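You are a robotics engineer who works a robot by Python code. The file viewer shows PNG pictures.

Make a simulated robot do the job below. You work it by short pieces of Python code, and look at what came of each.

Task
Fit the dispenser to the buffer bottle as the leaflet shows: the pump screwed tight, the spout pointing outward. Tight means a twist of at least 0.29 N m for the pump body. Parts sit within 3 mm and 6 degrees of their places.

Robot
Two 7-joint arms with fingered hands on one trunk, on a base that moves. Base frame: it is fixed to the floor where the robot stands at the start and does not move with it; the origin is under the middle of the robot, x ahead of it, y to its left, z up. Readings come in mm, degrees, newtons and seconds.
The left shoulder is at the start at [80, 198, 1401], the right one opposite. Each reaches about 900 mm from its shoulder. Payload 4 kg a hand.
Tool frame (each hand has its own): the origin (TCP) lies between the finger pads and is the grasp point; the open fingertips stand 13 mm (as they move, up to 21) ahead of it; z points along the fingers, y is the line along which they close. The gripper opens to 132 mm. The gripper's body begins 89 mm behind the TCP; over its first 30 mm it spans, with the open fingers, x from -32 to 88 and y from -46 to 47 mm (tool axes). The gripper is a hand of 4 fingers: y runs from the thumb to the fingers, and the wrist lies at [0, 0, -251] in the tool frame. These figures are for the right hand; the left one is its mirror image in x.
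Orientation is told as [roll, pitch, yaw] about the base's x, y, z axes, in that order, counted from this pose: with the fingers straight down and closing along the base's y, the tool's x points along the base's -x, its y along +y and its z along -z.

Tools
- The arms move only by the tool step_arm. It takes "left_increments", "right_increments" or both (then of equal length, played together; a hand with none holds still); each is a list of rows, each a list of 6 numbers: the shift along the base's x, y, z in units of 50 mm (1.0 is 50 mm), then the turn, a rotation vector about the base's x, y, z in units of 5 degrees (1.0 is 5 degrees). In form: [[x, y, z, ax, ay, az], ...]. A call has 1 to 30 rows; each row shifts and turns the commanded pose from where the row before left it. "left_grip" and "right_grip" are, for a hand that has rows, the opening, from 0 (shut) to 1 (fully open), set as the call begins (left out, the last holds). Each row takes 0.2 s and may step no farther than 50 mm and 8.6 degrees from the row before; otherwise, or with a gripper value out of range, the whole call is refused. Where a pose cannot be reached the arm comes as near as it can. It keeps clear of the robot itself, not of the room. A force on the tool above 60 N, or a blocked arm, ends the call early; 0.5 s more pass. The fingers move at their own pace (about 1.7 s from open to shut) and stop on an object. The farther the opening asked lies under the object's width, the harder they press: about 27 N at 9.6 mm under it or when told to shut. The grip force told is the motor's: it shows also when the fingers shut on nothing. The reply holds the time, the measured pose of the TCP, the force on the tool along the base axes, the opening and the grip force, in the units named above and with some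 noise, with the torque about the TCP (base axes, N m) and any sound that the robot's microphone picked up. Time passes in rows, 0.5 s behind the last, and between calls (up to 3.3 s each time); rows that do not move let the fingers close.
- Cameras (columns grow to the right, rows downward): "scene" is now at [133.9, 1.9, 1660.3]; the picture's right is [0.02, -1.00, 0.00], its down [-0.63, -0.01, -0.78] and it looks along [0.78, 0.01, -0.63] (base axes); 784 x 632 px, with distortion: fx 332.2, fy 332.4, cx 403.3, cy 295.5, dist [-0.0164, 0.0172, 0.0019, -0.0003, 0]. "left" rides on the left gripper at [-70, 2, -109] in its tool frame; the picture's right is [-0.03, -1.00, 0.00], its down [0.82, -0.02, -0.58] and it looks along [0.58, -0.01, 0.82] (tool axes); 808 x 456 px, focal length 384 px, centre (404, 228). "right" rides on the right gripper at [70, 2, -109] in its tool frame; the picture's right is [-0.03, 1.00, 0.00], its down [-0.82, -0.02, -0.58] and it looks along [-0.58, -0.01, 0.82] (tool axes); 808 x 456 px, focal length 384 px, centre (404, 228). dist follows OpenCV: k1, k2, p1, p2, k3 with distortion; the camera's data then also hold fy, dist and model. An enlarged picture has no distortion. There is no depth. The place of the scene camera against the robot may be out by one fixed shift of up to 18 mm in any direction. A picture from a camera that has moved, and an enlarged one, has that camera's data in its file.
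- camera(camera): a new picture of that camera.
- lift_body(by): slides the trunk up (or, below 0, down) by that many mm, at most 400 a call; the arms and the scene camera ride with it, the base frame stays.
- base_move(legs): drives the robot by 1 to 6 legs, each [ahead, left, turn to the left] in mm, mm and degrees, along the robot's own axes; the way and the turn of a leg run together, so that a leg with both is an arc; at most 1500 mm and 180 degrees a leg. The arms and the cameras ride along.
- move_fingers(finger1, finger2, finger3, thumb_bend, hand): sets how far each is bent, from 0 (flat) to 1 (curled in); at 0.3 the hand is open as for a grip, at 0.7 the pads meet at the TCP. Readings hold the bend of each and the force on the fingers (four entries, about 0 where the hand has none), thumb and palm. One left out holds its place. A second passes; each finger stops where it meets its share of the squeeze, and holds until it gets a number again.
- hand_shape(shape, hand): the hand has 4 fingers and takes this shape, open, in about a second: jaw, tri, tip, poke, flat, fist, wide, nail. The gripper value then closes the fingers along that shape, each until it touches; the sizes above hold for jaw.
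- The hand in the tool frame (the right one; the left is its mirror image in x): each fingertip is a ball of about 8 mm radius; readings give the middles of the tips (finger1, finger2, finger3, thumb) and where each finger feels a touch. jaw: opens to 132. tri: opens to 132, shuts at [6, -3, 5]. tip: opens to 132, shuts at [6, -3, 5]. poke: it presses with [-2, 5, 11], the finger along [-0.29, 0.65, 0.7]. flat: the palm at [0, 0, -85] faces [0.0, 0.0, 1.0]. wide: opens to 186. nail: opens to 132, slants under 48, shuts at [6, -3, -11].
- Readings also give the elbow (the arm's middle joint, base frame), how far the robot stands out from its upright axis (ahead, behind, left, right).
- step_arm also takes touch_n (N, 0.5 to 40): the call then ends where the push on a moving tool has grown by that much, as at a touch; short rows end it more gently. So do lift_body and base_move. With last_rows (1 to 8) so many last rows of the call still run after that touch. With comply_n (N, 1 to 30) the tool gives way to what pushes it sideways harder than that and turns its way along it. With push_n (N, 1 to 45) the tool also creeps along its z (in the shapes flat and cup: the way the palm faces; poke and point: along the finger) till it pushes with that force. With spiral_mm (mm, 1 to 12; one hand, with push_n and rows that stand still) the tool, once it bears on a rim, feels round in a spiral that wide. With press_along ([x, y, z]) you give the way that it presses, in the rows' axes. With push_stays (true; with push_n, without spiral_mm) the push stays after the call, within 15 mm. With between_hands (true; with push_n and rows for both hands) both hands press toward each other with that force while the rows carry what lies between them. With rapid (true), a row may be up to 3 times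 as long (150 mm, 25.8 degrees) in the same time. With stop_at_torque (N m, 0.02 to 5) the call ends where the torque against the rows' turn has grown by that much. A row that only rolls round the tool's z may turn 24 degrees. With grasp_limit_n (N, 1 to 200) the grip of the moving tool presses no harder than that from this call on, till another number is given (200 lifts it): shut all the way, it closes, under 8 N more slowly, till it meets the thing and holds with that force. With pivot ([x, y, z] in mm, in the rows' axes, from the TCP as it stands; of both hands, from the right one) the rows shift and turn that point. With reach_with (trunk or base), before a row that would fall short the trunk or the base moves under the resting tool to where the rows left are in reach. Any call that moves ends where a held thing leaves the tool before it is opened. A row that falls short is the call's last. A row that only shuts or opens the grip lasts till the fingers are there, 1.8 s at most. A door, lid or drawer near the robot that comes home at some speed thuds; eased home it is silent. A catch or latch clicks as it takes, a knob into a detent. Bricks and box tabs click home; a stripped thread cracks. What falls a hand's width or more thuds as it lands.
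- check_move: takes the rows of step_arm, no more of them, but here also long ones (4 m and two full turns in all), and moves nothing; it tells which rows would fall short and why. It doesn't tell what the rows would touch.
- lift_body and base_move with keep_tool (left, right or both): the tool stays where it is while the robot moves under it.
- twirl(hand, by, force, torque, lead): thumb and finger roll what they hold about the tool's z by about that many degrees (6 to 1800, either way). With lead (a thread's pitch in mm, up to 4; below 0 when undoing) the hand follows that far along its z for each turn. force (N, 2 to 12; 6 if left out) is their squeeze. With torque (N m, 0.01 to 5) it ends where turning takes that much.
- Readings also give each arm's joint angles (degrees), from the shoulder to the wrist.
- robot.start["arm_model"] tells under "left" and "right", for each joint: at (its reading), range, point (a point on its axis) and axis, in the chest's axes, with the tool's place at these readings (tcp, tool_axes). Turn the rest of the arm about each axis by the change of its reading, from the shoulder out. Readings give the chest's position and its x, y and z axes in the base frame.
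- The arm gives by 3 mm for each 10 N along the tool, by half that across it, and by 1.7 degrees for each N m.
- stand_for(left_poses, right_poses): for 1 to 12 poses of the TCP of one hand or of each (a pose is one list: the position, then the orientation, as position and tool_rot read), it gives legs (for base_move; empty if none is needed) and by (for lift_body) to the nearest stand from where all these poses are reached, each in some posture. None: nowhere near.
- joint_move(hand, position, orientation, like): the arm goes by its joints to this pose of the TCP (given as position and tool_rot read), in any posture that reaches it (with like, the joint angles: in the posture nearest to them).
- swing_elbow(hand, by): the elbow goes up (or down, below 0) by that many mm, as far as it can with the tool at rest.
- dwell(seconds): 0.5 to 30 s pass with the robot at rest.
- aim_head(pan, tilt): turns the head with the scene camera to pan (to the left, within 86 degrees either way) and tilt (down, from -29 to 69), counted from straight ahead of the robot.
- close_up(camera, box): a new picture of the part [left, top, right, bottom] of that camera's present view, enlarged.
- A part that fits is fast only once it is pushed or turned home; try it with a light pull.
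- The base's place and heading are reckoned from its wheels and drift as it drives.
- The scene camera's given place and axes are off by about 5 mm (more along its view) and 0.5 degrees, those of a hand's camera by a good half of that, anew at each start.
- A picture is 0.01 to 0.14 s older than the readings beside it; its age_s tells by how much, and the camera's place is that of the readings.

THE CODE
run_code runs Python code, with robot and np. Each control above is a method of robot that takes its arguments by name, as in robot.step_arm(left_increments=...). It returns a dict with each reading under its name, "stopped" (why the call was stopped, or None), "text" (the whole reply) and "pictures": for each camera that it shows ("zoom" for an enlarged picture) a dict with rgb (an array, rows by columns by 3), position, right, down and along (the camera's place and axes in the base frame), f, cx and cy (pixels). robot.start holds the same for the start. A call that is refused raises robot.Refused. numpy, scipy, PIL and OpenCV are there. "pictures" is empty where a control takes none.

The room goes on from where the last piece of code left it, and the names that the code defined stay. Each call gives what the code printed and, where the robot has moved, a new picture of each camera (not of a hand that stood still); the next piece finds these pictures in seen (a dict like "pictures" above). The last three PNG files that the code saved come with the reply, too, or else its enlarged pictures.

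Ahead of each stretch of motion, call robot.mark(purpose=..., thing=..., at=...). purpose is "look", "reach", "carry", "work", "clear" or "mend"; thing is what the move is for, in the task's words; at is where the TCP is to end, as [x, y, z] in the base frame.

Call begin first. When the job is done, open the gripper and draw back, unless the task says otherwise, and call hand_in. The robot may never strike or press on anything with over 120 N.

Request:
begin()

```text
The code runs in /workdir/runs/start0.
clock: 0.0
left_position: [340.8, 186.0, 1051.4]
left_tool_rot: [0.1, 0.0, 0.0]
left_contact_force: [-0.2, -0.1, 0.5]
left_ft_torque: [-0.02, -0.01, 0.0]
left_finger_gap: 131.9
left_gripper_force: 0.1
left_shape: jaw
left_bend: [0.3, 0.3, 0.3, 0.3]
left_finger forces: [0.1, 0.0, 0.0, 0.0, 0.1, 0.0]
left_fingertips: [[-17.5, 74.2, 5.0], [17.7, 74.1, 5.7], [17.4, -74.3, 5.1], [-17.5, -74.6, 5.5]]
left_joint angles: [-2.7, -61.4, 93.6, 84.8, 109.8, 159.6, -157.5]
left_elbow: [54.0, 200.0, 1198.4]
right_position: [372.9, -108.3, 1052.1]
right_tool_rot: [-0.1, 0.0, 0.1]
right_contact_force: [0.7, -0.6, 0.5]
right_ft_torque: [-0.02, -0.03, 0.02]
right_finger_gap: 131.9
right_gripper_force: 0.0
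right_shape: jaw
right_bend: [0.3, 0.3, 0.3, 0.3]
right_finger forces: [0.0, 0.0, 0.0, 0.0, 0.0, 0.1]
right_fingertips: [[18.6, 72.8, 4.2], [-18.0, 75.1, 5.3], [-18.7, -73.9, 4.9], [17.5, -74.7, 5.3]]
right_joint angles: [-16.9, -47.5, 91.7, 73.9, 105.8, 163.9, 32.7]
right_elbow: [100.2, -190.5, 1189.6]
trunk travel left (down, up): [-811.0, 29.0]
robot x, y, heading: [1.2, -4.3, 0.1]
stands out: [436.0, 275.0, 275.0, 302.0]
chest position: [1.5, -0.2, 1399.5]
chest axes: [[1.0, 0.0, -0.0008], [0.0, 1.0, -0.0001], [0.0008, 0.0001, 1.0]]
head pan, tilt: [0.9, 39.0]
at 0 s; pictures: scene, right, left
```

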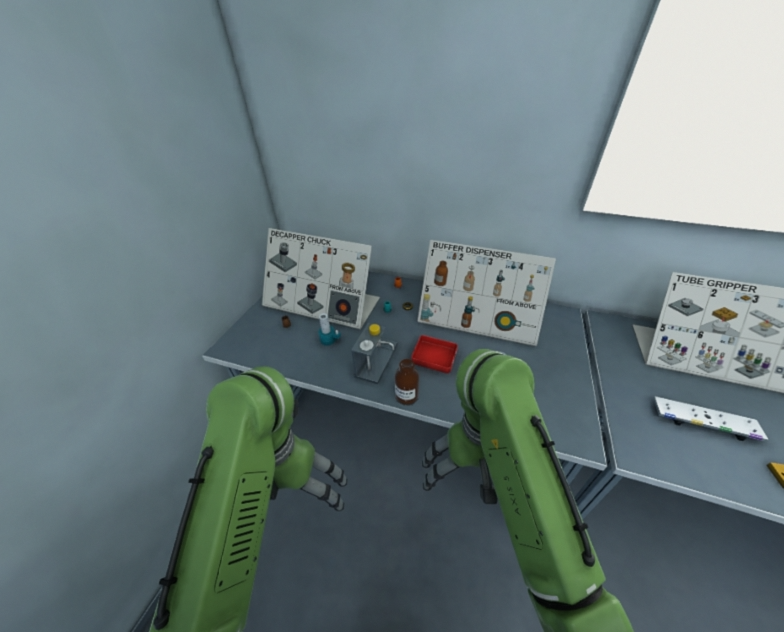

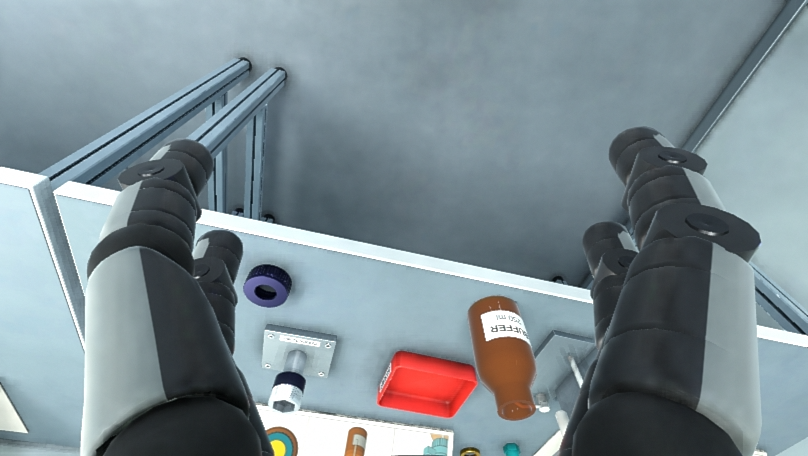

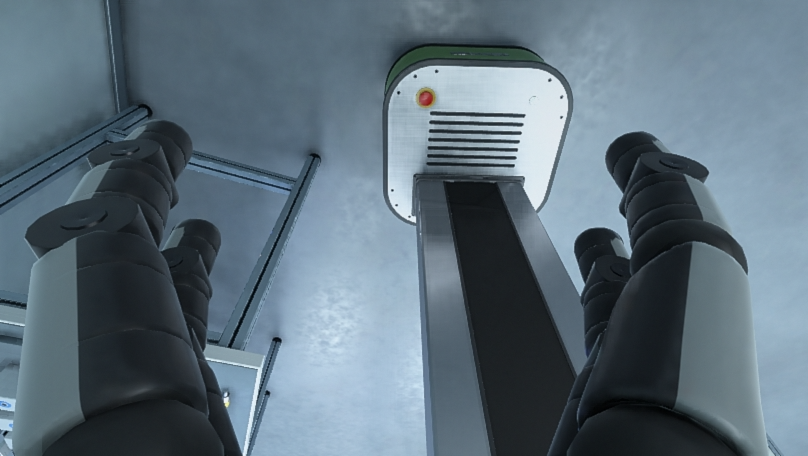

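```python
from PIL import Image
import pickle
def save(p,name):
    Image.fromarray(p['rgb']).save(name)
def cu(cam,box,name):
    r=robot.close_up(camera=cam,box=box)
    p=r['pictures']['zoom']; save(p,name); return p
z1=cu('scene',[410,230,565,355],'z1.png')
z2=cu('scene',[300,290,470,420],'z2.png')
print({k:(v if k!='rgb' else v.shape) for k,v in z1.items()})
print(robot.start.keys())
print(robot.start['arm_model'])
print({k:(v if k!='rgb' else v.shape) for k,v in robot.start['pictures']['scene'].items()})
```

```text
{'position': array([ 133.9,    1.9, 1660.3]), 'right': array([ 1.570e-02, -9.999e-01,  1.000e-04]), 'down': array([-0.6292, -0.01  , -0.7771]), 'along': array([ 0.7771,  0.0122, -0.6293]), 'f': 1672.4, 'cx': -33.8, 'cy': 334.4, 'age_s': 0.042, 'rgb': (636, 784, 3)}
dict_keys(['stopped', 'text', 'clock', 'left_position', 'left_tool_rot', 'left_contact_force', 'left_ft_torque', 'left_finger_gap', 'left_gripper_force', 'left_shape', 'left_bend', 'left_finger forces', 'left_fingertips', 'left_joint angles', 'left_elbow', 'right_position', 'right_tool_rot', 'right_contact_force', 'right_ft_torque', 'right_finger_gap', 'right_gripper_force', 'right_shape', 'right_bend', 'right_finger forces', 'right_fingertips', 'right_joint angles', 'right_elbow', 'trunk travel left (down, up)', 'robot x, y, heading', 'stands out', 'chest position', 'chest axes', 'head pan, tilt', 'pictures', 'arm_model'])
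{'left': {'at': [-2.71, -61.41, 93.6, 84.75, 109.76, 159.63, -157.52], 'range': [[-107.0, 107.0], [-66.0, 124.0], [-26.0, 95.0], [2.0, 147.0], [-164.0, 164.0], [-164.0, 164.0], [-172.0, 172.0]], 'point': [[78.8, 197.4, 100.3], [78.8, 197.4, 0.2], [-68.4, 204.4, -80.3], [51.5, 198.7, -203.1], [154.8, 193.8, -190.9], [339.5, 185.0, -96.7], [339.5, 185.0, -166.7]], 'axis': [[-0.0008, -0.0001, 1.0], [-0.0474, -0.9989, -0.0002], [-0.0474, -0.9989, -0.0002], [-0.0474, -0.9989, -0.0002], [-0.8901, 0.0423, -0.4538], [-0.8007, 0.331, 0.4993], [-0.0011, 0.0, 1.0]], 'slides': [False, False, False, False, False, False, False], 'tcp': [339.7, 185.0, -348.1], 'tool_axes': [[-1.0, -0.0002, -0.0011], [-0.0002, 1.0, 0.0], [0.0011, 0.0, -1.0]]}, 'right': {'at': [-16.87, -47.53, 91.65, 73.92, 105.82, 163.87, 32.7], 'range': [[-107.0, 107.0], [-66.0, 124.0], [-26.0, 95.0], [2.0, 147.0], [-164.0, 164.0], [-164.0, 164.0], [-172.0, 172.0]], 'point': [[78.8, -197.7, 100.2], [78.8, -197.7, 0.2], [-39.6, -233.6, -113.3], [97.1, -192.2, -208.7], [195.8, -162.2, -194.5], [370.9, -109.1, -96.8], [371.0, -109.1, -166.8]], 'axis': [[0.0008, 0.0001, -1.0], [0.2903, -0.9569, 0.0001], [0.2903, -0.9569, 0.0001], [0.2903, -0.9569, 0.0001], [0.8442, 0.2561, 0.4709], [0.7292, 0.4678, -0.4994], [0.0009, 0.0002, -1.0]], 'slides': [False, False, False, False, False, False, False], 'tcp': [371.2, -109.1, -348.1], 'tool_axes': [[-1.0, 0.0, -0.0009], [0.0, 1.0, 0.0002], [0.0009, 0.0002, -1.0]]}}
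{'position': array([ 133.9,    1.9, 1660.3]), 'right': array([ 1.570e-02, -9.999e-01,  1.000e-04]), 'down': array([-0.6292, -0.01  , -0.7771]), 'along': array([ 0.7771,  0.0122, -0.6293]), 'f': 332.2, 'cx': 403.3, 'cy': 295.5, 'fy': 332.4, 'dist': array([-0.0164,  0.0172,  0.0019, -0.0003,  0.    ]), 'model': 'radial', 'age_s': 0.042, 'rgb': (632, 784, 3)}
at 0 s; pictures: z1.png, z2.png
```

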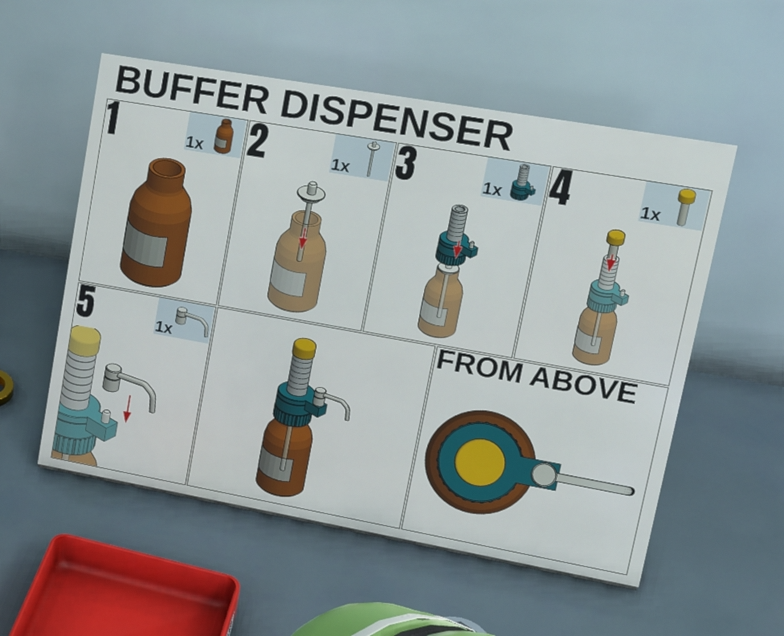

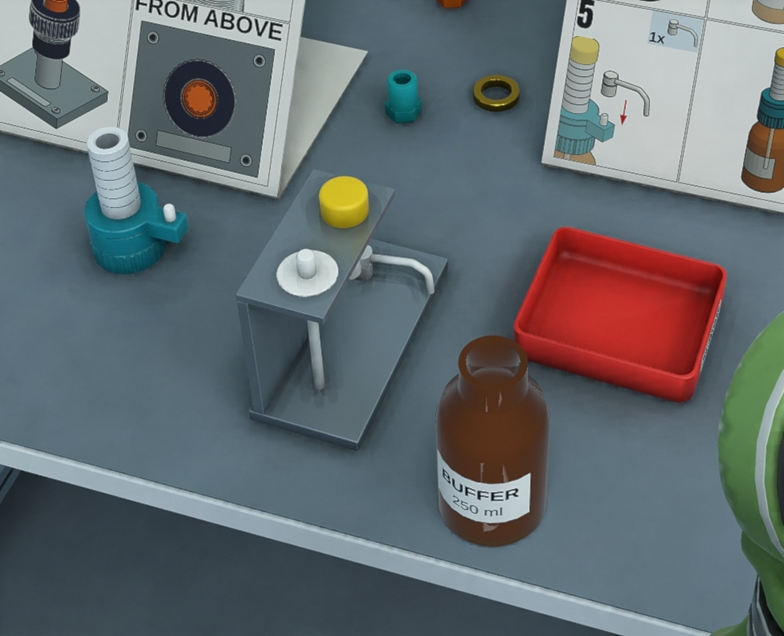

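```python
a=cu('scene',[425,245,495,302],'z1.png')
b=cu('scene',[485,250,555,310],'z2.png')
c=cu('scene',[415,280,490,340],'z3.png')
```

```text
at 0 s; pictures: z1.png, z2.png, z3.png
```

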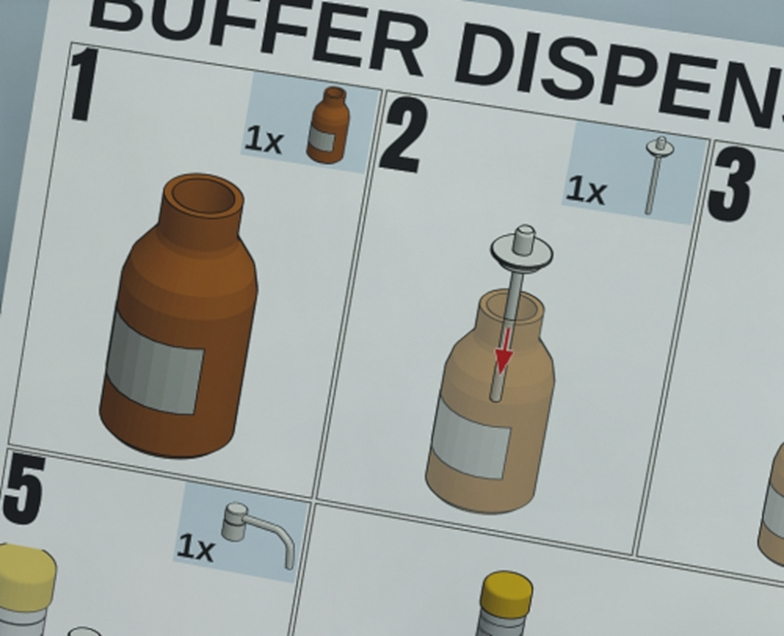

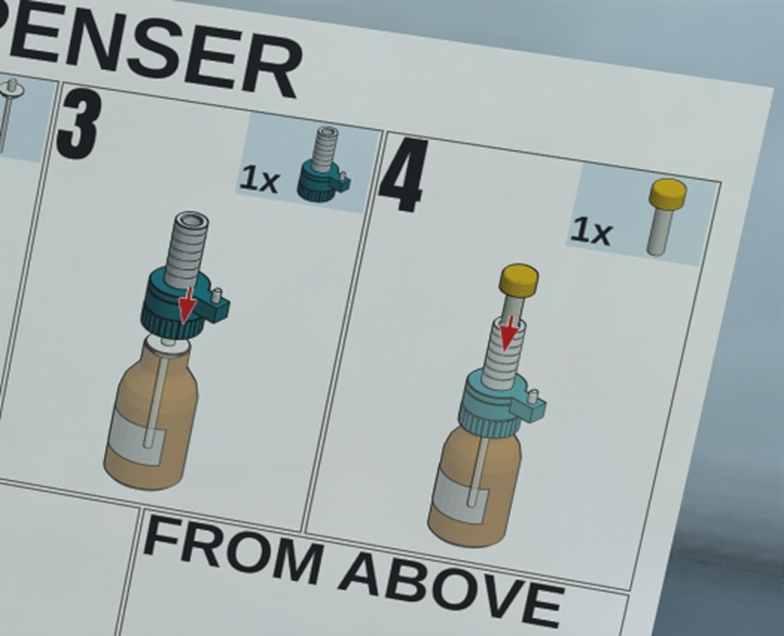

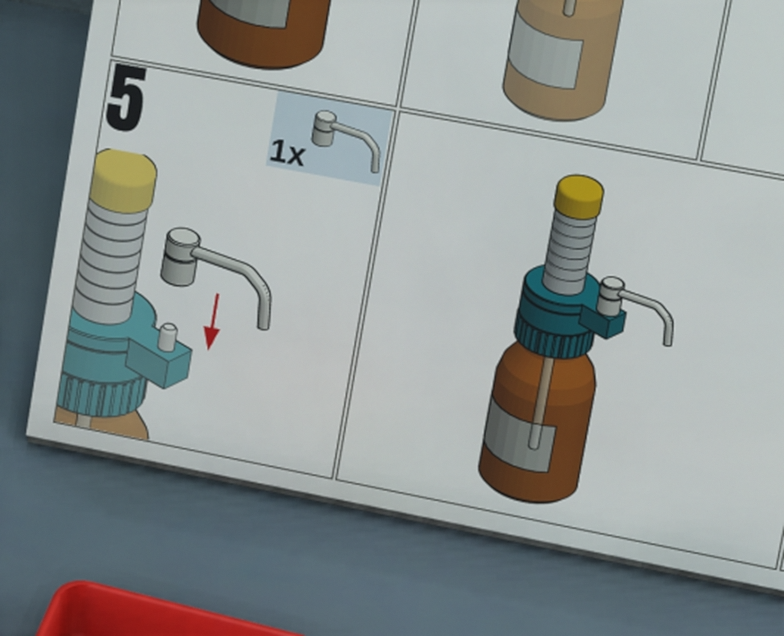

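```python
a=cu('scene',[305,305,355,350],'z1.png')
b=cu('scene',[345,318,410,385],'z2.png')
c=cu('scene',[375,352,440,410],'z3.png')
```

```text
at 0 s; pictures: z1.png, z2.png, z3.png
```

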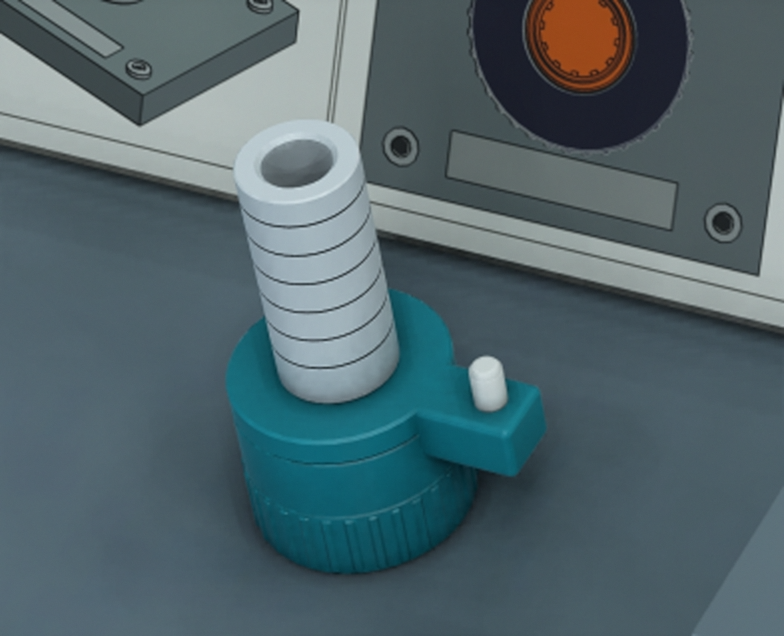

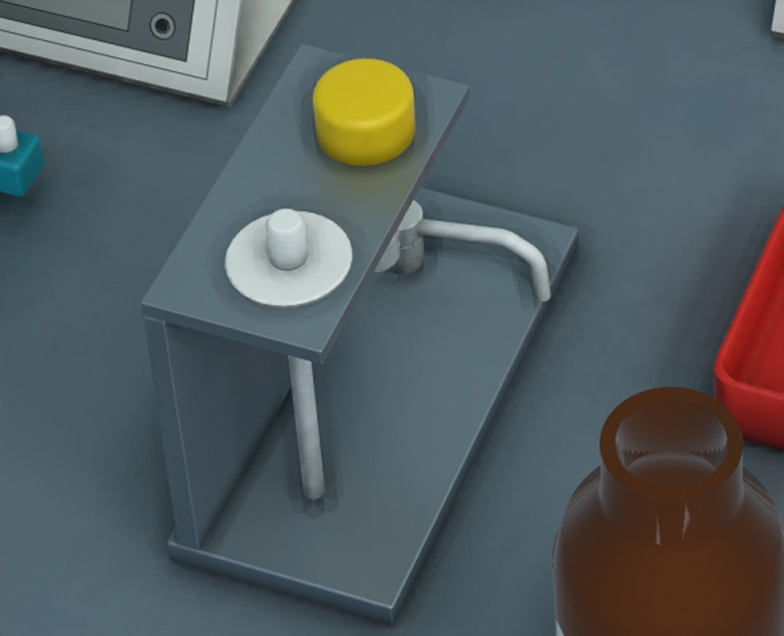

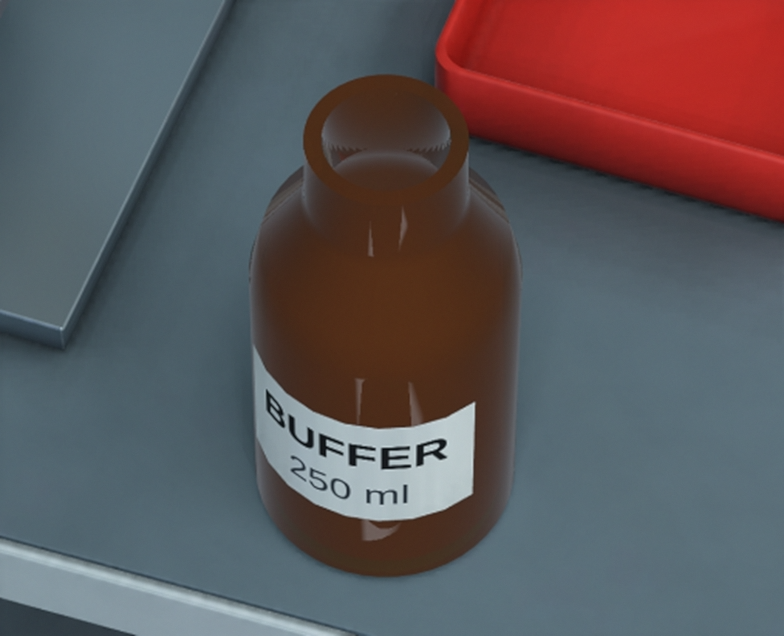

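```python
import cv2
from scipy.spatial.transform import Rotation as Rot
Zp,Zr,Zb=a,b,c
def ray(p,u,v):
    if 'dist' in p and p.get('dist') is not None:
        K=np.array([[p['f'],0,p['cx']],[0,p.get('fy',p['f']),p['cy']],[0,0,1]])
        x,y=cv2.undistortPoints(np.array([[[u,v]]],float),K,np.array(p['dist'],float))[0,0]
    else:
        x=(u-p['cx'])/p['f']; y=(v-p['cy'])/p['f']
    d=x*np.array(p['right'])+y*np.array(p['down'])+np.array(p['along'])
    return np.array(p['position'],float), d/np.linalg.norm(d)
def proj(p,X):
    d=np.array(X,float)-p['position']
    x=d@p['right']/(d@p['along']); y=d@p['down']/(d@p['along'])
    if 'dist' in p and p.get('dist') is not None:
        k1,k2,p1,p2,k3=p['dist']; r2=x*x+y*y; s=1+k1*r2+k2*r2*r2+k3*r2**3
        x,y=x*s+2*p1*x*y+p2*(r2+2*x*x), y*s+p1*(r2+2*y*y)+2*p2*x*y
    return np.array([p['cx']+p['f']*x,p['cy']+p.get('fy',p['f'])*y]).T
def atz(p,u,v,z):
    o,d=ray(p,u,v); return o+d*(z-o[2])/d[2]
def tri(*obs):
    A=np.zeros((3,3));B=np.zeros(3);rs=[]
    for p,u,v in obs:
        o,d=ray(p,u,v);M=np.eye(3)-np.outer(d,d);A+=M;B+=M@o;rs.append((o,M))
    X=np.linalg.solve(A,B)
    return X.round(1),[round(float(np.linalg.norm(M@(X-o))),1) for o,M in rs]
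S0=robot.start['pictures']['scene'];R0=robot.start['pictures']['right']
r1=cu('right',[440,280,620,456],'z1.png')
r2=cu('right',[360,320,500,440],'z2.png')
s3=cu('scene',[400,325,470,385],'z3.png')
print(R0['position'],R0['along'])
```

```text
[ 303.7 -107.3 1161.3] [ 0.5762 -0.0138 -0.8172]
at 0 s; pictures: z1.png, z2.png, z3.png
```

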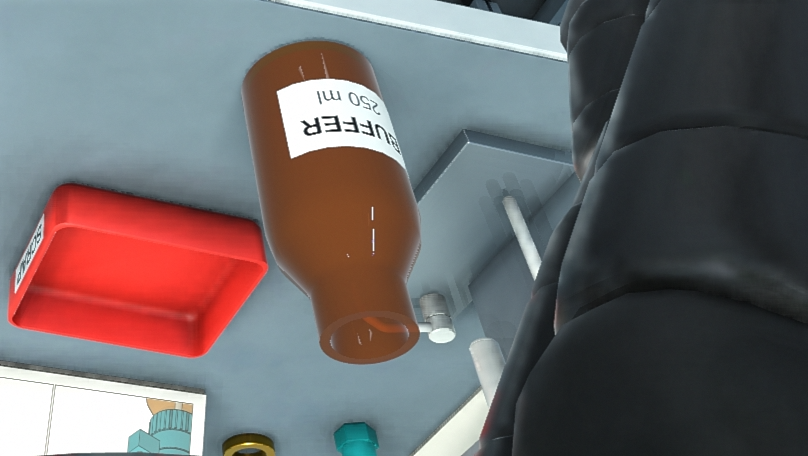

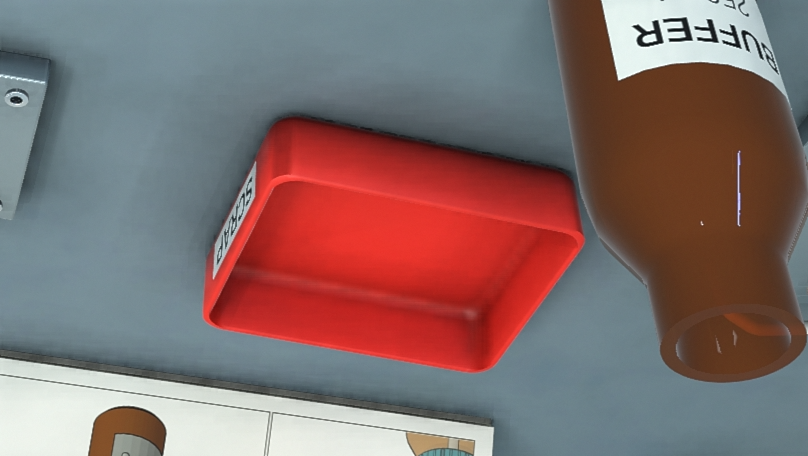

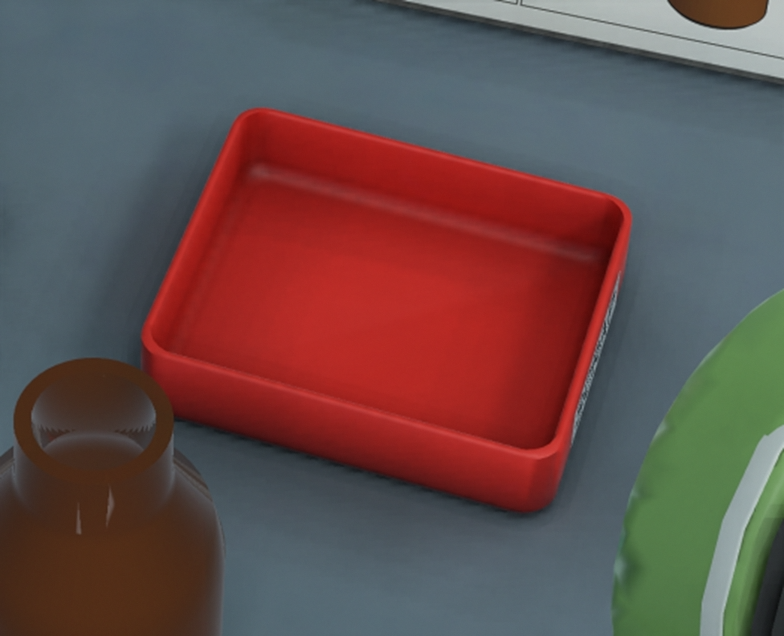

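```python
print('mouth',tri((Zb,386,139),(r1,369.5,337)))
print('rack base near right top corner',tri((Zr,392,602),(r1,468,142)))
print('tube tip',tri((Zr,314,493),(r1,509,200)))
print('tray corners',tri((s3,147,345),(r2,582,240)),tri((s3,553,452),(r2,276,180)),tri((s3,627,204),(r2,207,323)),tri((s3,246,112),(r2,486,369)))
print('spout hub top', tri((Zr,405,213),(r1,442,335)))
```

```text
mouth (array([729.9,   5.7, 926.3]), [5.5, 5.5])
rack base near right top corner (array([766.4,  97.6, 794.9]), [7.4, 7.4])
tube tip (array([802.7, 125.3, 806.5]), [6.3, 6.3])
tray corners (array([853.6, -11.1, 812. ]), [4.9, 4.9]) (array([ 826.7, -136. ,  798.4]), [3.8, 3.8]) (array([ 928.4, -170.3,  800.2]), [3.1, 3.1]) (array([959.6, -45. , 807.5]), [4.3, 4.3])
spout hub top (array([917.9, 103.1, 821.4]), [6.3, 6.3])
at 0 s; pictures: none, as the robot has not moved
```

```python
R_down=np.array([[-1,0,0],[0,1,0],[0,0,-1.]])
def Rm(rpy): return Rot.from_euler('xyz',rpy,degrees=True).as_matrix()@R_down
def rpy_of(R): return Rot.from_matrix(R@R_down.T).as_euler('xyz',degrees=True)
def tips(r,h): return np.array(r[h+'_position'])+np.array(r[h+'_fingertips'])@Rm(r[h+'_tool_rot']).T
from PIL import ImageDraw
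def overlay(p,pts,name,rad=None):
    im=Image.fromarray(p['rgb']).copy();d=ImageDraw.Draw(im)
    for i,X in enumerate(pts):
        u,v=proj(p,X); rr=3 if rad is None else rad*p['f']/((np.array(X)-p['position'])@p['along'])
        d.ellipse([u-rr,v-rr,u+rr,v+rr],outline=(255,0,0)); d.line([u-3,v,u+3,v],fill=(255,255,0)); d.line([u,v-3,u,v+3],fill=(255,255,0))
    im.save(name)
fl=cu('scene',[295,450,365,520],'z1.png');fr=cu('scene',[405,435,475,505],'z2.png')
overlay(fl,tips(robot.start,'left'),'z1.png',8);overlay(fr,tips(robot.start,'right'),'z2.png',8)
print([proj(fl,X).round() for X in tips(robot.start,'left')]);print([proj(fr,X).round() for X in tips(robot.start,'right')])
overlay(R0,tips(robot.start,'right'),'z3.png',8)
```

```text
[array([-307.,  382.]), array([-378.,  599.]), array([455., 611.]), array([489., 397.])]
[array([279., 566.]), array([259., 361.]), array([1030.,  367.]), array([1080.,  574.])]
at 0 s; pictures: z1.png, z2.png, z3.png
```

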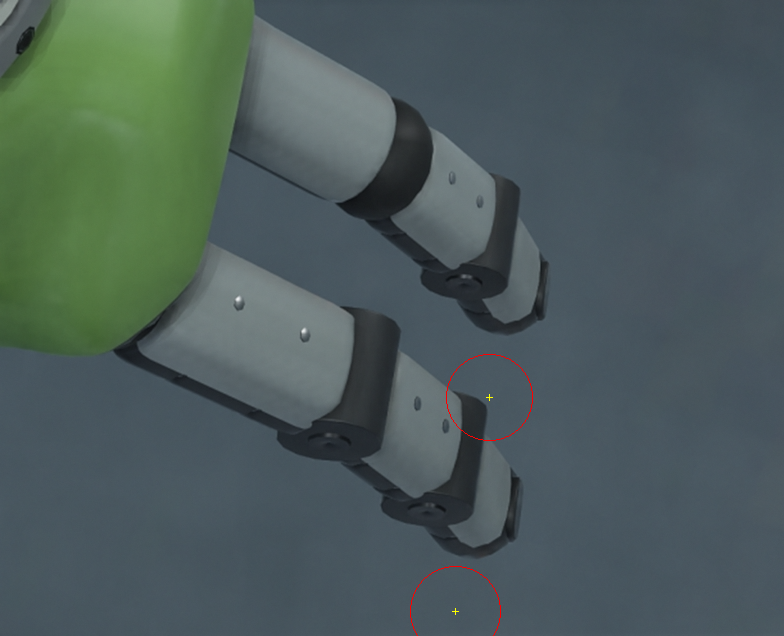

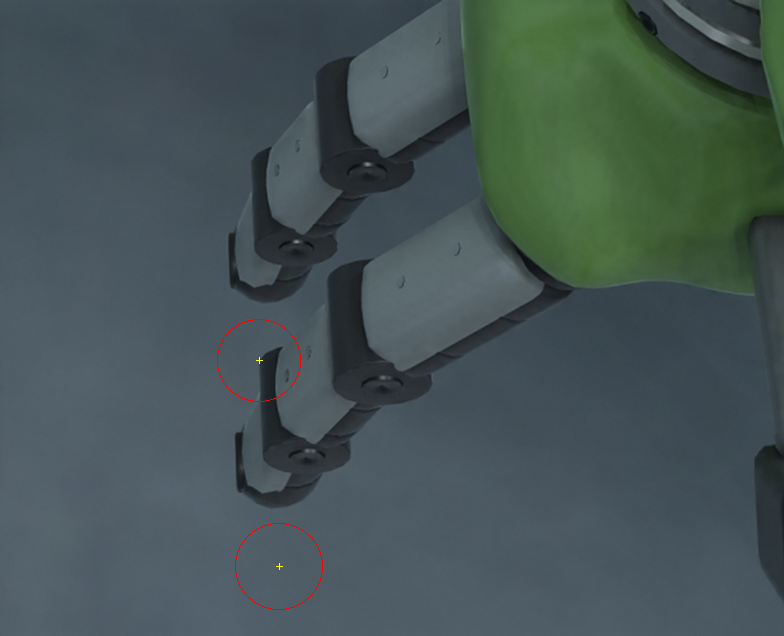

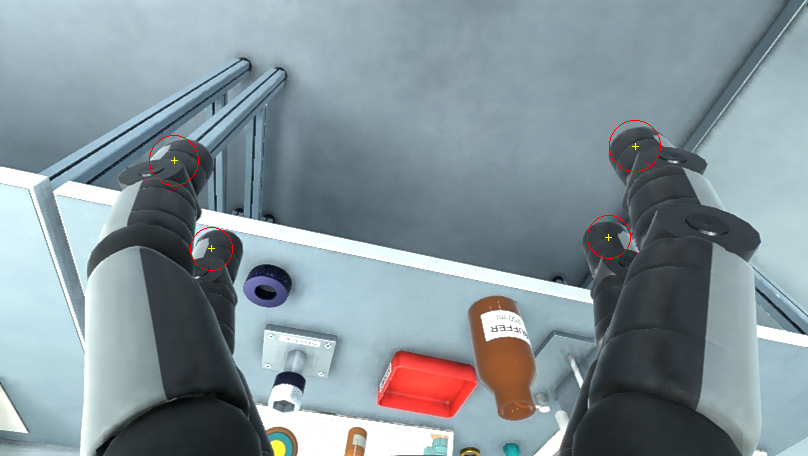

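```python
from scipy.optimize import least_squares
CAL={'scene':np.zeros(6),'right':np.zeros(6),'left':np.zeros(6)}
def corr(p,c):
    q=dict(p);M=np.array([p['right'],p['down'],p['along']],float).T
    q['position']=np.array(p['position'])+M@c[:3]
    M2=M@Rot.from_rotvec(np.radians(c[3:])).as_matrix()
    q['right'],q['down'],q['along']=M2.T
    return q
TL=tips(robot.start,'left');TR=tips(robot.start,'right')
known=[('scene',fl,(502,292),TL[3],1.0),('scene',fl,(474,514),TL[2],1.0),('scene',fr,(272,261),TR[1],1.0),('scene',fr,(280,465),TR[0],1.0)]
ft=cu('right',[560,110,720,290],'z1.png');ft2=cu('right',[110,120,270,300],'z2.png')
overlay(ft,TR,'z1.png',8);overlay(ft2,TR,'z2.png',8)
print([proj(ft,X).round() for X in TR]);print([proj(ft2,X).round() for X in TR])
```

```text
[array([392.,  92.]), array([325., 322.]), array([-681.,  352.]), array([-776.,  128.])]
[array([1532.,   66.]), array([1465.,  297.]), array([459., 326.]), array([364., 102.])]
at 0 s; pictures: z1.png, z2.png
```

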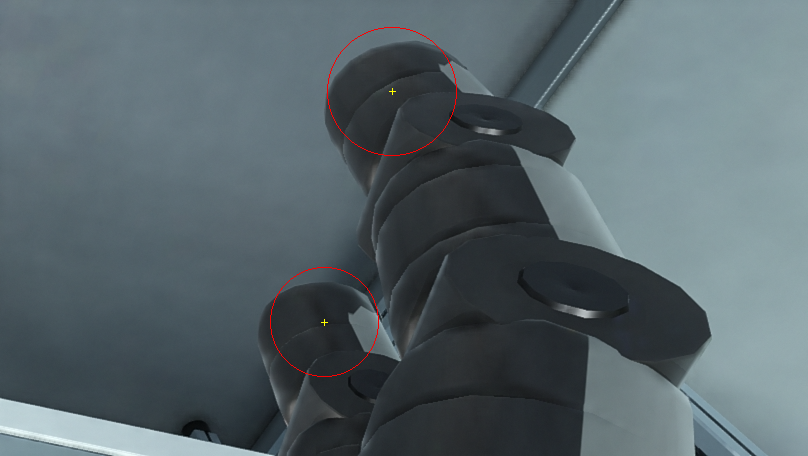

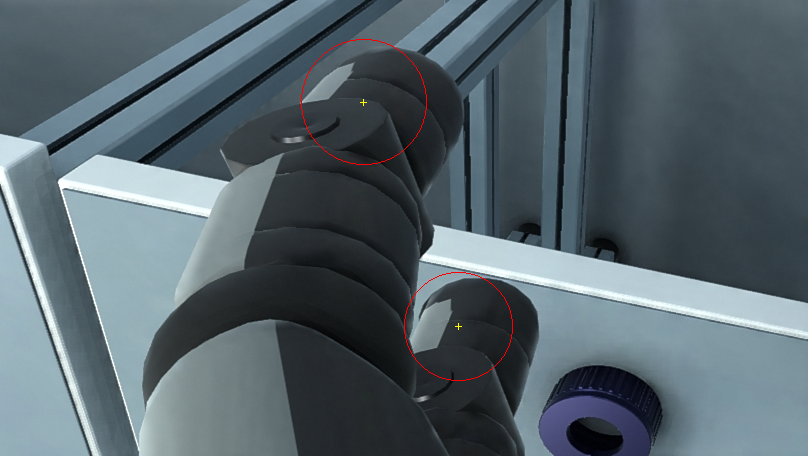

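```python
known+= [('right',ft,(402,108),TR[0],1.0),('right',ft,(322,338),TR[1],1.0),('right',ft2,(392,114),TR[3],1.0),('right',ft2,(480,336),TR[2],1.0)]
ties=[[('scene',Zb,(386,139)),('right',r1,(369.5,337))],
[('scene',Zr,(392,602)),('right',r1,(468,142))],
[('scene',Zr,(314,493)),('right',r1,(509,200))],
[('scene',s3,(147,345)),('right',r2,(582,240))],[('scene',s3,(553,452)),('right',r2,(276,180))],[('scene',s3,(627,204)),('right',r2,(207,323))],[('scene',s3,(246,112)),('right',r2,(486,369))],
[('scene',Zr,(405,213)),('right',r1,(442,335))]]
names=['scene','right','left']
def perp(p,uv,X):
    o,d=ray(p,*uv);e=np.array(X)-o;e=e-d*(e@d);return np.array([e@p['right'],e@p['down'],e@p['along']])
def bundle(known,ties,extra=None,x0=None):
    P0=[tri(*[(corr(p,CAL[n]),*uv) for n,p,uv in t])[0] for t in ties]
    def f(x):
        C={n:x[6*i:6*i+6] for i,n in enumerate(names)};P=x[18:].reshape(-1,3);res=[]
        res+=list(C['scene'][:3]/12)+list(C['scene'][3:]/0.4)
        for n in ('right','left'): res+=list(C[n][:3]/2)+list(C[n][3:]/0.25)
        for n,p,uv,X,s in known: res+=list(perp(corr(p,C[n]),uv,X)/s)
        for t,X in zip(ties,P):
            for n,p,uv in t: res+=list(perp(corr(p,C[n]),uv,X)/0.7)
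        if extra: res+=list(extra(P,C))
        return np.array(res)
    s=least_squares(f,np.concatenate([CAL[n] for n in names]+P0))
    return {n:s.x[6*i:6*i+6] for i,n in enumerate(names)},s.x[18:].reshape(-1,3),s
C,P,s=bundle(known,ties,lambda P,C:(P[3:7,2]-P[3:7,2].mean())/1.0)
np.set_printoptions(precision=2,suppress=True,linewidth=150)
print(C);print(P);print(s.cost, np.abs(s.fun).max())
CAL.update(C)
sc=lambda p:corr(p,CAL['scene']); rc=lambda p:corr(p,CAL['right']); lc=lambda p:corr(p,CAL['left'])
```

```text
{'scene': array([-1.32, 13.24, -2.97, -0.3 ,  0.06,  0.18]), 'right': array([-1.55, -1.59, -2.03,  0.  , -0.08, -0.16]), 'left': array([-0.,  0.,  0.,  0.,  0., -0.])}
[[ 699.92    1.89  938.68]
 [ 739.54   91.5   808.19]
 [ 775.08  118.47  818.8 ]
 [ 815.68  -14.29  831.38]
 [ 776.78 -131.77  830.87]
 [ 873.54 -163.93  830.79]
 [ 911.85  -46.76  830.69]
 [ 883.08   96.04  835.64]]
9.00086931161901 1.3245048750296442
at 0 s; pictures: none, as the robot has not moved
```

```python
ZT=801
for n,uv in [('edge L',(203,357)),('edge R',(606,464)),('back R',(581,308)),('leafL1',(262,305)),('leafL2',(360,328)),('leafB1',(418,322)),('leafB2',(536,346)),('brown',(286,325)),('teal',(387,309))]:
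    print(n,atz(sc(S0),*uv,ZT))
# bottle
print('bottle bottom front',atz(sc(Zb),385,576,ZT),'mouth L,R',atz(sc(Zb),303,139,938.7),atz(sc(Zb),469,139,938.7),'inner',atz(sc(Zb),321,139,938.7),atz(sc(Zb),451,139,938.7))
print('body L R',atz(sc(Zb),250,290,890),atz(sc(Zb),522,290,890))
# rack
for n,uv in [('base nl',(168,543)),('base nr',(392,602)),('base fr',(578,230))]: print(n,atz(sc(Zr),*uv,808))
for z in (900,910,915,920,925):
    print(z,[atz(sc(Zr),*uv,z) for uv in [(142,303),(322,352),(469,87),(303,45),(289,257)]])
# pump
print('pump bottom front',atz(sc(Zp),352,573,ZT))
for z in (840,850,855,860): print(z,atz(sc(Zp),340,364,z), np.linalg.norm(atz(sc(Zp),227,378,z)-atz(sc(Zp),453,350,z)))
for z in (900,910,920,930): print(z,atz(sc(Zp),297,162,z), np.linalg.norm(atz(sc(Zp),235,172,z)-atz(sc(Zp),361,152,z)))
```

```text
edge L [835.39 677.23 801.  ]
edge R [ 505.19 -497.51  801.  ]
back R [1094.87 -671.86  801.  ]
leafL1 [1098.61  571.24  801.  ]
leafL2 [975.81 172.08 801.  ]
leafB1 [1009.29  -38.13  801.  ]
leafB2 [ 896.18 -438.71  801.  ]
brown [988.33 444.7  801.  ]
teal [1079.97   79.76  801.  ]
bottle bottom front [666.41   1.3  801.  ] mouth L,R [699.65  22.37 938.7 ] [700.12 -18.53 938.7 ] inner [699.7   17.93 938.7 ] [700.07 -14.1  938.7 ]
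body L R [690.77  36.03 890.  ] [691.57 -32.78 890.  ]
base nl [762.33 166.09 808.  ]
base nr [740.09  91.23 808.  ]
base fr [901.54  35.99 808.  ]
900 [array([784.3 , 168.23, 900.  ]), array([765.08, 110.  , 900.  ]), array([881.16,  70.91, 900.  ]), array([900.82, 128.77, 900.  ]), array([804.07, 124.03, 900.  ])]
910 [array([775.51, 166.04, 910.  ]), array([756.54, 108.57, 910.  ]), array([871.08,  70.  , 910.  ]), array([890.48, 127.1 , 910.  ]), array([795.01, 122.43, 910.  ])]
915 [array([771.12, 164.94, 915.  ]), array([752.27, 107.86, 915.  ]), array([866.04,  69.55, 915.  ]), array([885.31, 126.27, 915.  ]), array([790.49, 121.62, 915.  ])]
920 [array([766.72, 163.84, 920.  ]), array([748.01, 107.15, 920.  ]), array([861. ,  69.1, 920. ]), array([880.14, 125.43, 920.  ]), array([785.96, 120.82, 920.  ])]
925 [array([762.32, 162.74, 925.  ]), array([743.74, 106.44, 925.  ]), array([855.96,  68.65, 925.  ]), array([874.97, 124.59, 925.  ]), array([781.43, 120.01, 925.  ])]
pump bottom front [890.2  274.81 801.  ]
840 [922.23 278.09 840.  ] 53.767577573304486
850 [912.38 274.7  850.  ] 53.105315267165494
855 [907.46 273.01 855.  ] 52.774184114095966
860 [902.54 271.31 860.  ] 52.4430529610265
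900 [929.19 280.61 900.  ] 29.120811367253214
910 [918.47 276.92 910.  ] 28.73350337340752
920 [907.76 273.23 920.  ] 28.34619537956196
930 [897.04 269.54 930.  ] 27.958887385716235
at 0 s; pictures: none, as the robot has not moved
```

```python
AM=robot.start['arm_model']
def fk(h,q,full=False):
    m=AM[h];R=np.eye(3);t=np.zeros(3);pts=[]
    for i in range(7):
        ax=np.array(m['axis'][i]);ax=ax/np.linalg.norm(ax);p=np.array(m['point'][i])
        pts.append(R@p+t)
        Ri=Rot.from_rotvec(ax*np.radians(q[i]-m['at'][i])).as_matrix()
        t=t+R@(p-Ri@p);R=R@Ri
    P=R@np.array(m['tcp'])+t;T=R@np.array(m['tool_axes']).T
    return (P,T,np.array(pts)) if full else (P,T)
def ik(h,P,T,q0=None,n=1):
    m=AM[h];lo,hi=np.array(m['range']).T;best=None;rng=np.random.default_rng(0)
    for k in range(n):
        s0=np.array(m['at'] if q0 is None else q0) if k==0 else rng.uniform(lo,hi)
        s0=np.clip(s0,lo+1,hi-1)
        def f(q):
            p,t=fk(h,q);return np.concatenate([p-P,Rot.from_matrix(t@T.T).as_rotvec()*200,0.01*(q-(lo+hi)/2)/(hi-lo)*30])
        s=least_squares(f,s0,bounds=(lo,hi),max_nfev=60);e=np.linalg.norm(s.fun[:6])
        if best is None or e<best[0]: best=(e,s.x)
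        if e<1: break
    return best
def Rz(a): return Rot.from_euler('z',a,degrees=True).as_matrix()
def Raxis(zdir,xhint):
    z=np.array(zdir,float);z/=np.linalg.norm(z);x=np.array(xhint,float);x=x-z*(x@z);x/=np.linalg.norm(x);return np.array([x,np.cross(z,x),z]).T
def test(u0,v0,zc):
    o=np.array([u0,v0,zc]);out=[]
    for nm,h,P,T in [('tube','left',(719,326,935),Rm([0,0,90])),('tubeup','left',(674,192,1075),Rm([0,0,90])),('pump','left',(804,511,842),Rm([0,0,90])),
      ('screw','left',(674,192,960),Rm([0,0,90])),('plung','left',(674,192,1115),Rm([0,0,90])),
      ('spoutL far','left',(824,332,828),Raxis([-.35,0,-.94],[-1,0,0])),('spoutL right','left',(824,332,828),Raxis([0,.6,-.8],[0,-1,0])),('spoutL left','left',(824,332,828),Raxis([0,-.6,-.8],[0,1,0])),
      ('spoutR','right',(824,332,828),Raxis([0,.7,-.7],[0,1,0])),
      ('holdR','right',(674,192,850),Raxis([.7,.7,-.15],[0,0,1])),('holdL','left',(674,192,850),Raxis([.8,-.6,-.15],[0,0,-1]))]:
        e,q=ik(h,np.array(P)-o,T,n=3);print(nm,round(e,1),q.round())
test(230,230,1250);print();test(260,260,1230)
```

```text
tube 0.0 [-14. -12.  86.  44. 106. 164. -60.]
tubeup 49.2 [-33.  21.  95.   2. 106. 164. -41.]
pump 0.0 [ 10.  17.  35.  59. 122. 145. -67.]
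screw 0.0 [-33.  -8.  91.  35. 106. 164. -41.]
plung 64.1 [-33.  25.  95.   2. 106. 164. -41.]
spoutL far 0.0 [  -9.   57.    6.   23.  132.  136. -132.]
spoutL right 0.0 [-26.  39.  16.  37.  95. 136. -31.]
spoutL left 10.9 [  5.  40. -12.  79. 164. 137. 133.]
spoutR 65.4 [-19.  42. -12.  80. 164. 122. 164.]
holdR 167.0 [  3.   5. -12. 139. 164. 139. 172.]
holdL 0.0 [-27. -52.  49.  83. 103. -11.  -9.]

tube 6.1 [-19. -19.  95.  43. 106. 164. -55.]
tubeup 63.0 [-38.  22.  95.   2. 106. 164. -36.]
pump 0.0 [  7.   6.  50.  59. 115. 153. -71.]
screw 8.3 [-38.  -9.  95.  33. 106. 164. -36.]
plung 77.7 [-38.  27.  95.   2. 106. 164. -36.]
spoutL far 0.0 [ -12.   41.   25.   30.  118.  156. -143.]
spoutL right 0.0 [-30.  33.  22.  42.  83. 150. -42.]
spoutL left 2.0 [  3.  34. -12.  90. 164. 141. 136.]
spoutR 49.4 [-15.  38. -12.  89. 164. 132. 157.]
holdR 154.3 [  9.   1. -12. 147. 164. 144. 172.]
holdL 0.0 [-41. -39.  20. 108. 152.  10. -66.]
at 0 s; pictures: none, as the robot has not moved
```

```python
r3=cu('right',[505,375,585,440],'z1.png')
s4=cu('scene',[368,328,400,354],'z2.png')
s5=cu('scene',[485,295,545,342],'z3.png')
```

```text
at 0 s; pictures: z1.png, z2.png, z3.png
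```

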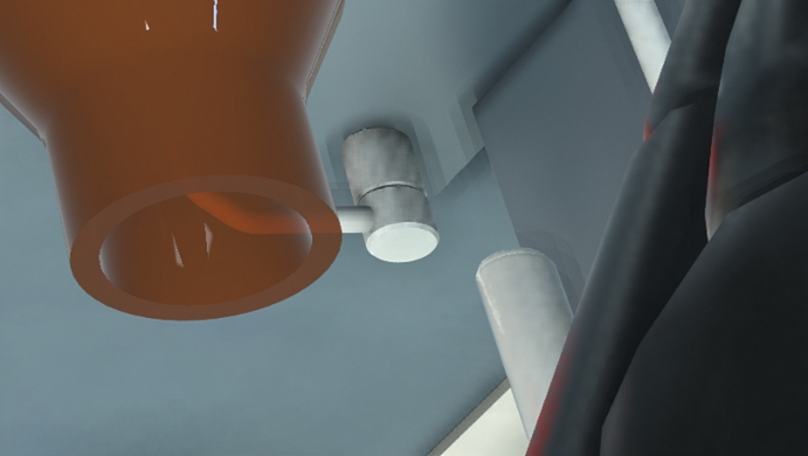

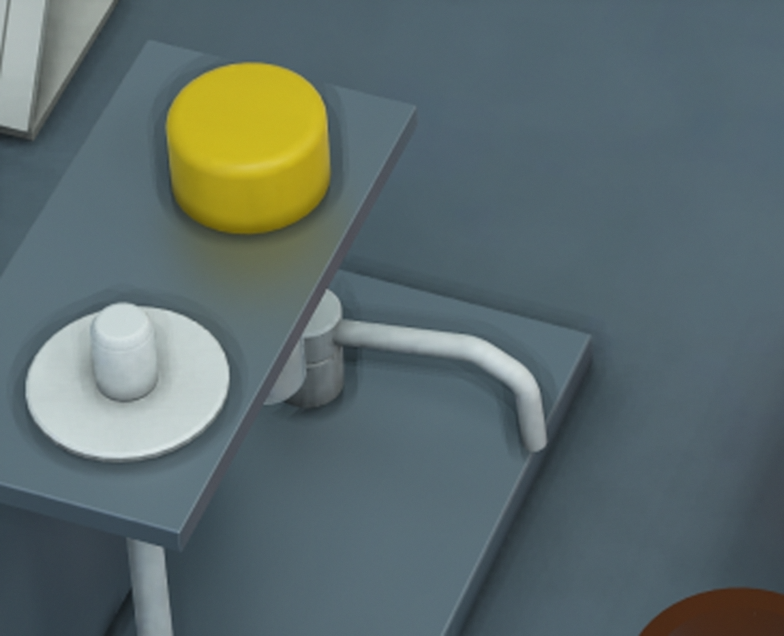

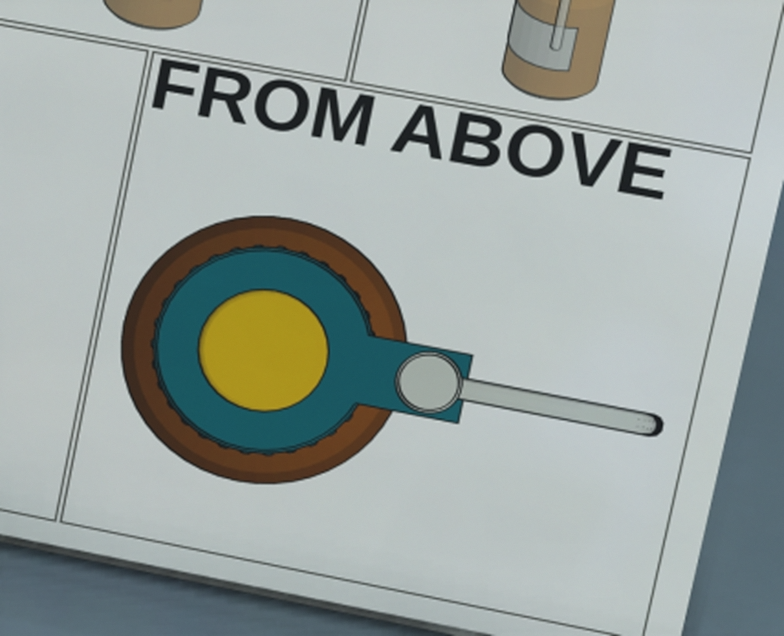

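```python
print('hub top',tri((sc(s4),310,311),(rc(r3),401,242)))
print('hub bot',tri((sc(s4),314,384),(rc(r3),377,146)))
print('hub dia', np.linalg.norm(atz(rc(r3),365,245,834)-atz(rc(r3),439,239,834)))
print('bend1',tri((sc(s4),478,347),(rc(r3),255,219)))
for z in (826,828,830): print(z,atz(sc(s4),345,333,z),atz(sc(s4),478,347,z),atz(rc(r3),362,219,z),atz(rc(r3),255,219,z))
print('tip',atz(sc(s4),535,445,809))
print('plunger bottom',tri((sc(s4),268,376),(rc(r3),516,272)))
for z in (935,940,945): print('knob top',z,atz(sc(s4),247,119,z),np.linalg.norm(atz(sc(s4),166,125,z)-atz(sc(s4),328,115,z)))
for z in (920,925,930): print('disc',z,atz(sc(s4),128,380,z),np.linalg.norm(atz(sc(s4),26,384,z)-atz(sc(s4),230,376,z)))
for z in (940,945,950): print('nub top',z,atz(sc(s4),122,322,z),np.linalg.norm(atz(sc(s4),91,345,z)-atz(sc(s4),156,341,z)))
for hd in (30,45,60,75):
  for dz in (0,-.2,-.4):
    e,q=ik('right',np.array([674-230,192-230,850-1330]),Raxis([np.cos(np.radians(hd)),np.sin(np.radians(hd)),dz],[0,0,1]),q0=[-27,-52,49,83,103,-11,-9],n=3);print(hd,dz,round(e,1),q.round())
```

```text
hub top (array([883.4,  96.4, 835.5]), [0.1, 0.1])
hub bot (array([881.1,  96.6, 814.2]), [0.1, 0.1])
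hub dia 16.217051411901192
bend1 (array([869.3,  59.9, 838.6]), [1.2, 1.2])
826 [885.6   89.36 826.  ] [881.78  59.84 826.  ] [890.61  91.59 826.  ] [890.07  67.31 826.  ]
828 [883.75  89.15 828.  ] [879.94  59.7  828.  ] [887.1  90.4 828. ] [886.56  66.26 828.  ]
830 [881.9   88.94 830.  ] [878.11  59.56 830.  ] [883.59  89.21 830.  ] [883.06  65.21 830.  ]
tip [868.56  47.17 809.  ]
plunger bottom (array([832.7,  99.7, 870.4]), [0.2, 0.2])
knob top 935 [842.53 101.37 935.  ] 32.381459166460004
knob top 940 [837.51 100.68 940.  ] 32.15560840893278
knob top 945 [832.49 100.   945.  ] 31.92975765140558
disc 920 [786.09 120.75 920.  ] 39.379420449000065
disc 925 [781.56 119.95 925.  ] 39.110390264725254
disc 930 [777.03 119.15 930.  ] 38.84136008045045
nub top 940 [782.71 120.13 940.  ] 12.289845914156212
nub top 945 [778.07 119.31 945.  ] 12.20352594862156
nub top 950 [773.44 118.49 950.  ] 12.117205983086912
30 0 0.0 [-13. -35.  21.  77. 156. -37. -51.]
30 -0.2 0.0 [-13. -39.  22.  89. 116. -20. -20.]
30 -0.4 0.0 [-15. -45.  30.  93.  58. -21.  38.]
45 0 0.0 [  6. -31.  24.  71. 127. -65. -14.]
45 -0.2 0.0 [  4. -36.  27.  82. 105. -56.   2.]
45 -0.4 0.0 [  2. -39.  30.  90.  83. -54.  23.]
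60 0 0.0 [ 14. -20.  22.  65. 123. -89.   2.]
60 -0.2 0.0 [ 13. -26.  26.  76. 107. -84.  12.]
60 -0.4 0.0 [ 10. -30.  30.  82.  92. -81.  24.]
75 0 0.0 [  16.   -7.   18.   55.  125. -110.   12.]
75 -0.2 0.0 [  15.  -14.   24.   66.  112. -105.   20.]
75 -0.4 0.0 [  12.  -19.   30.   73.  101. -103.   27.]
at 0 s; pictures: none, as the robot has not moved
```

```python
def show(r,hs=('left','right')):
    print('t',r['clock'],'stopped:',r['stopped'])
    for h in hs:
        print(h,r[h+'_position'],r[h+'_tool_rot'],'F',r[h+'_contact_force'],'T',r[h+'_ft_torque'],'gap',r[h+'_finger_gap'],'gf',r[h+'_gripper_force'],'q',r[h+'_joint angles'])
    for k in r:
        if 'sound' in k or 'heard' in k: print(k,r[k])
d=np.array([294.6-1.2,161.3+4.3,0]);al=Rz(7.8)@d/0.997
robot.mark(purpose='reach',thing='intake tube of the dispenser',at=[779,119,938])
r=robot.base_move(legs=[[float(al[0]),float(al[1]),-15.8]])
print(r['text'])
```

```text
clock: 2.9
left_position: [680.0, 254.1, 1051.9]
left_tool_rot: [-0.1, 0.1, -15.8]
left_contact_force: [-0.1, -0.5, 0.3]
left_ft_torque: [0.02, 0.01, -0.01]
left_finger_gap: 131.9
left_gripper_force: 0.1
left_shape: jaw
left_bend: [0.3, 0.3, 0.3, 0.3]
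left_finger forces: [0.0, 0.1, 0.0, 0.1, 0.0, 0.0]
left_fingertips: [[-17.5, 74.2, 5.0], [17.7, 74.1, 5.7], [17.4, -74.3, 5.1], [-17.5, -74.6, 5.5]]
left_joint angles: [-2.7, -61.4, 93.8, 84.6, 109.7, 159.7, -157.6]
left_elbow: [404.2, 342.5, 1199.1]
right_position: [627.7, -39.0, 1051.5]
right_tool_rot: [0.1, 0.1, -15.8]
right_contact_force: [-0.2, 0.1, 0.1]
right_ft_torque: [-0.02, 0.03, 0.0]
right_finger_gap: 131.9
right_gripper_force: 0.0
right_shape: jaw
right_bend: [0.3, 0.3, 0.3, 0.3]
right_finger forces: [0.0, 0.0, 0.0, 0.0, 0.0, 0.0]
right_fingertips: [[18.6, 72.8, 4.2], [-18.0, 75.1, 5.3], [-18.7, -73.9, 4.9], [17.5, -74.7, 5.3]]
right_joint angles: [-16.9, -47.6, 91.8, 73.8, 105.8, 163.9, 32.7]
right_elbow: [338.7, -45.2, 1195.0]
trunk travel left (down, up): [-811.0, 29.0]
robot x, y, heading: [296.6, 168.8, -15.7]
stands out: [437.0, 275.0, 275.0, 301.0]
chest position: [301.1, 166.9, 1400.1]
chest axes: [[0.9619, -0.2733, -0.0016], [0.2733, 0.9619, -0.0006], [0.0017, 0.0002, 1.0]]
head pan, tilt: [0.9, 39.0]
at 3 s; pictures: scene, right, left
```

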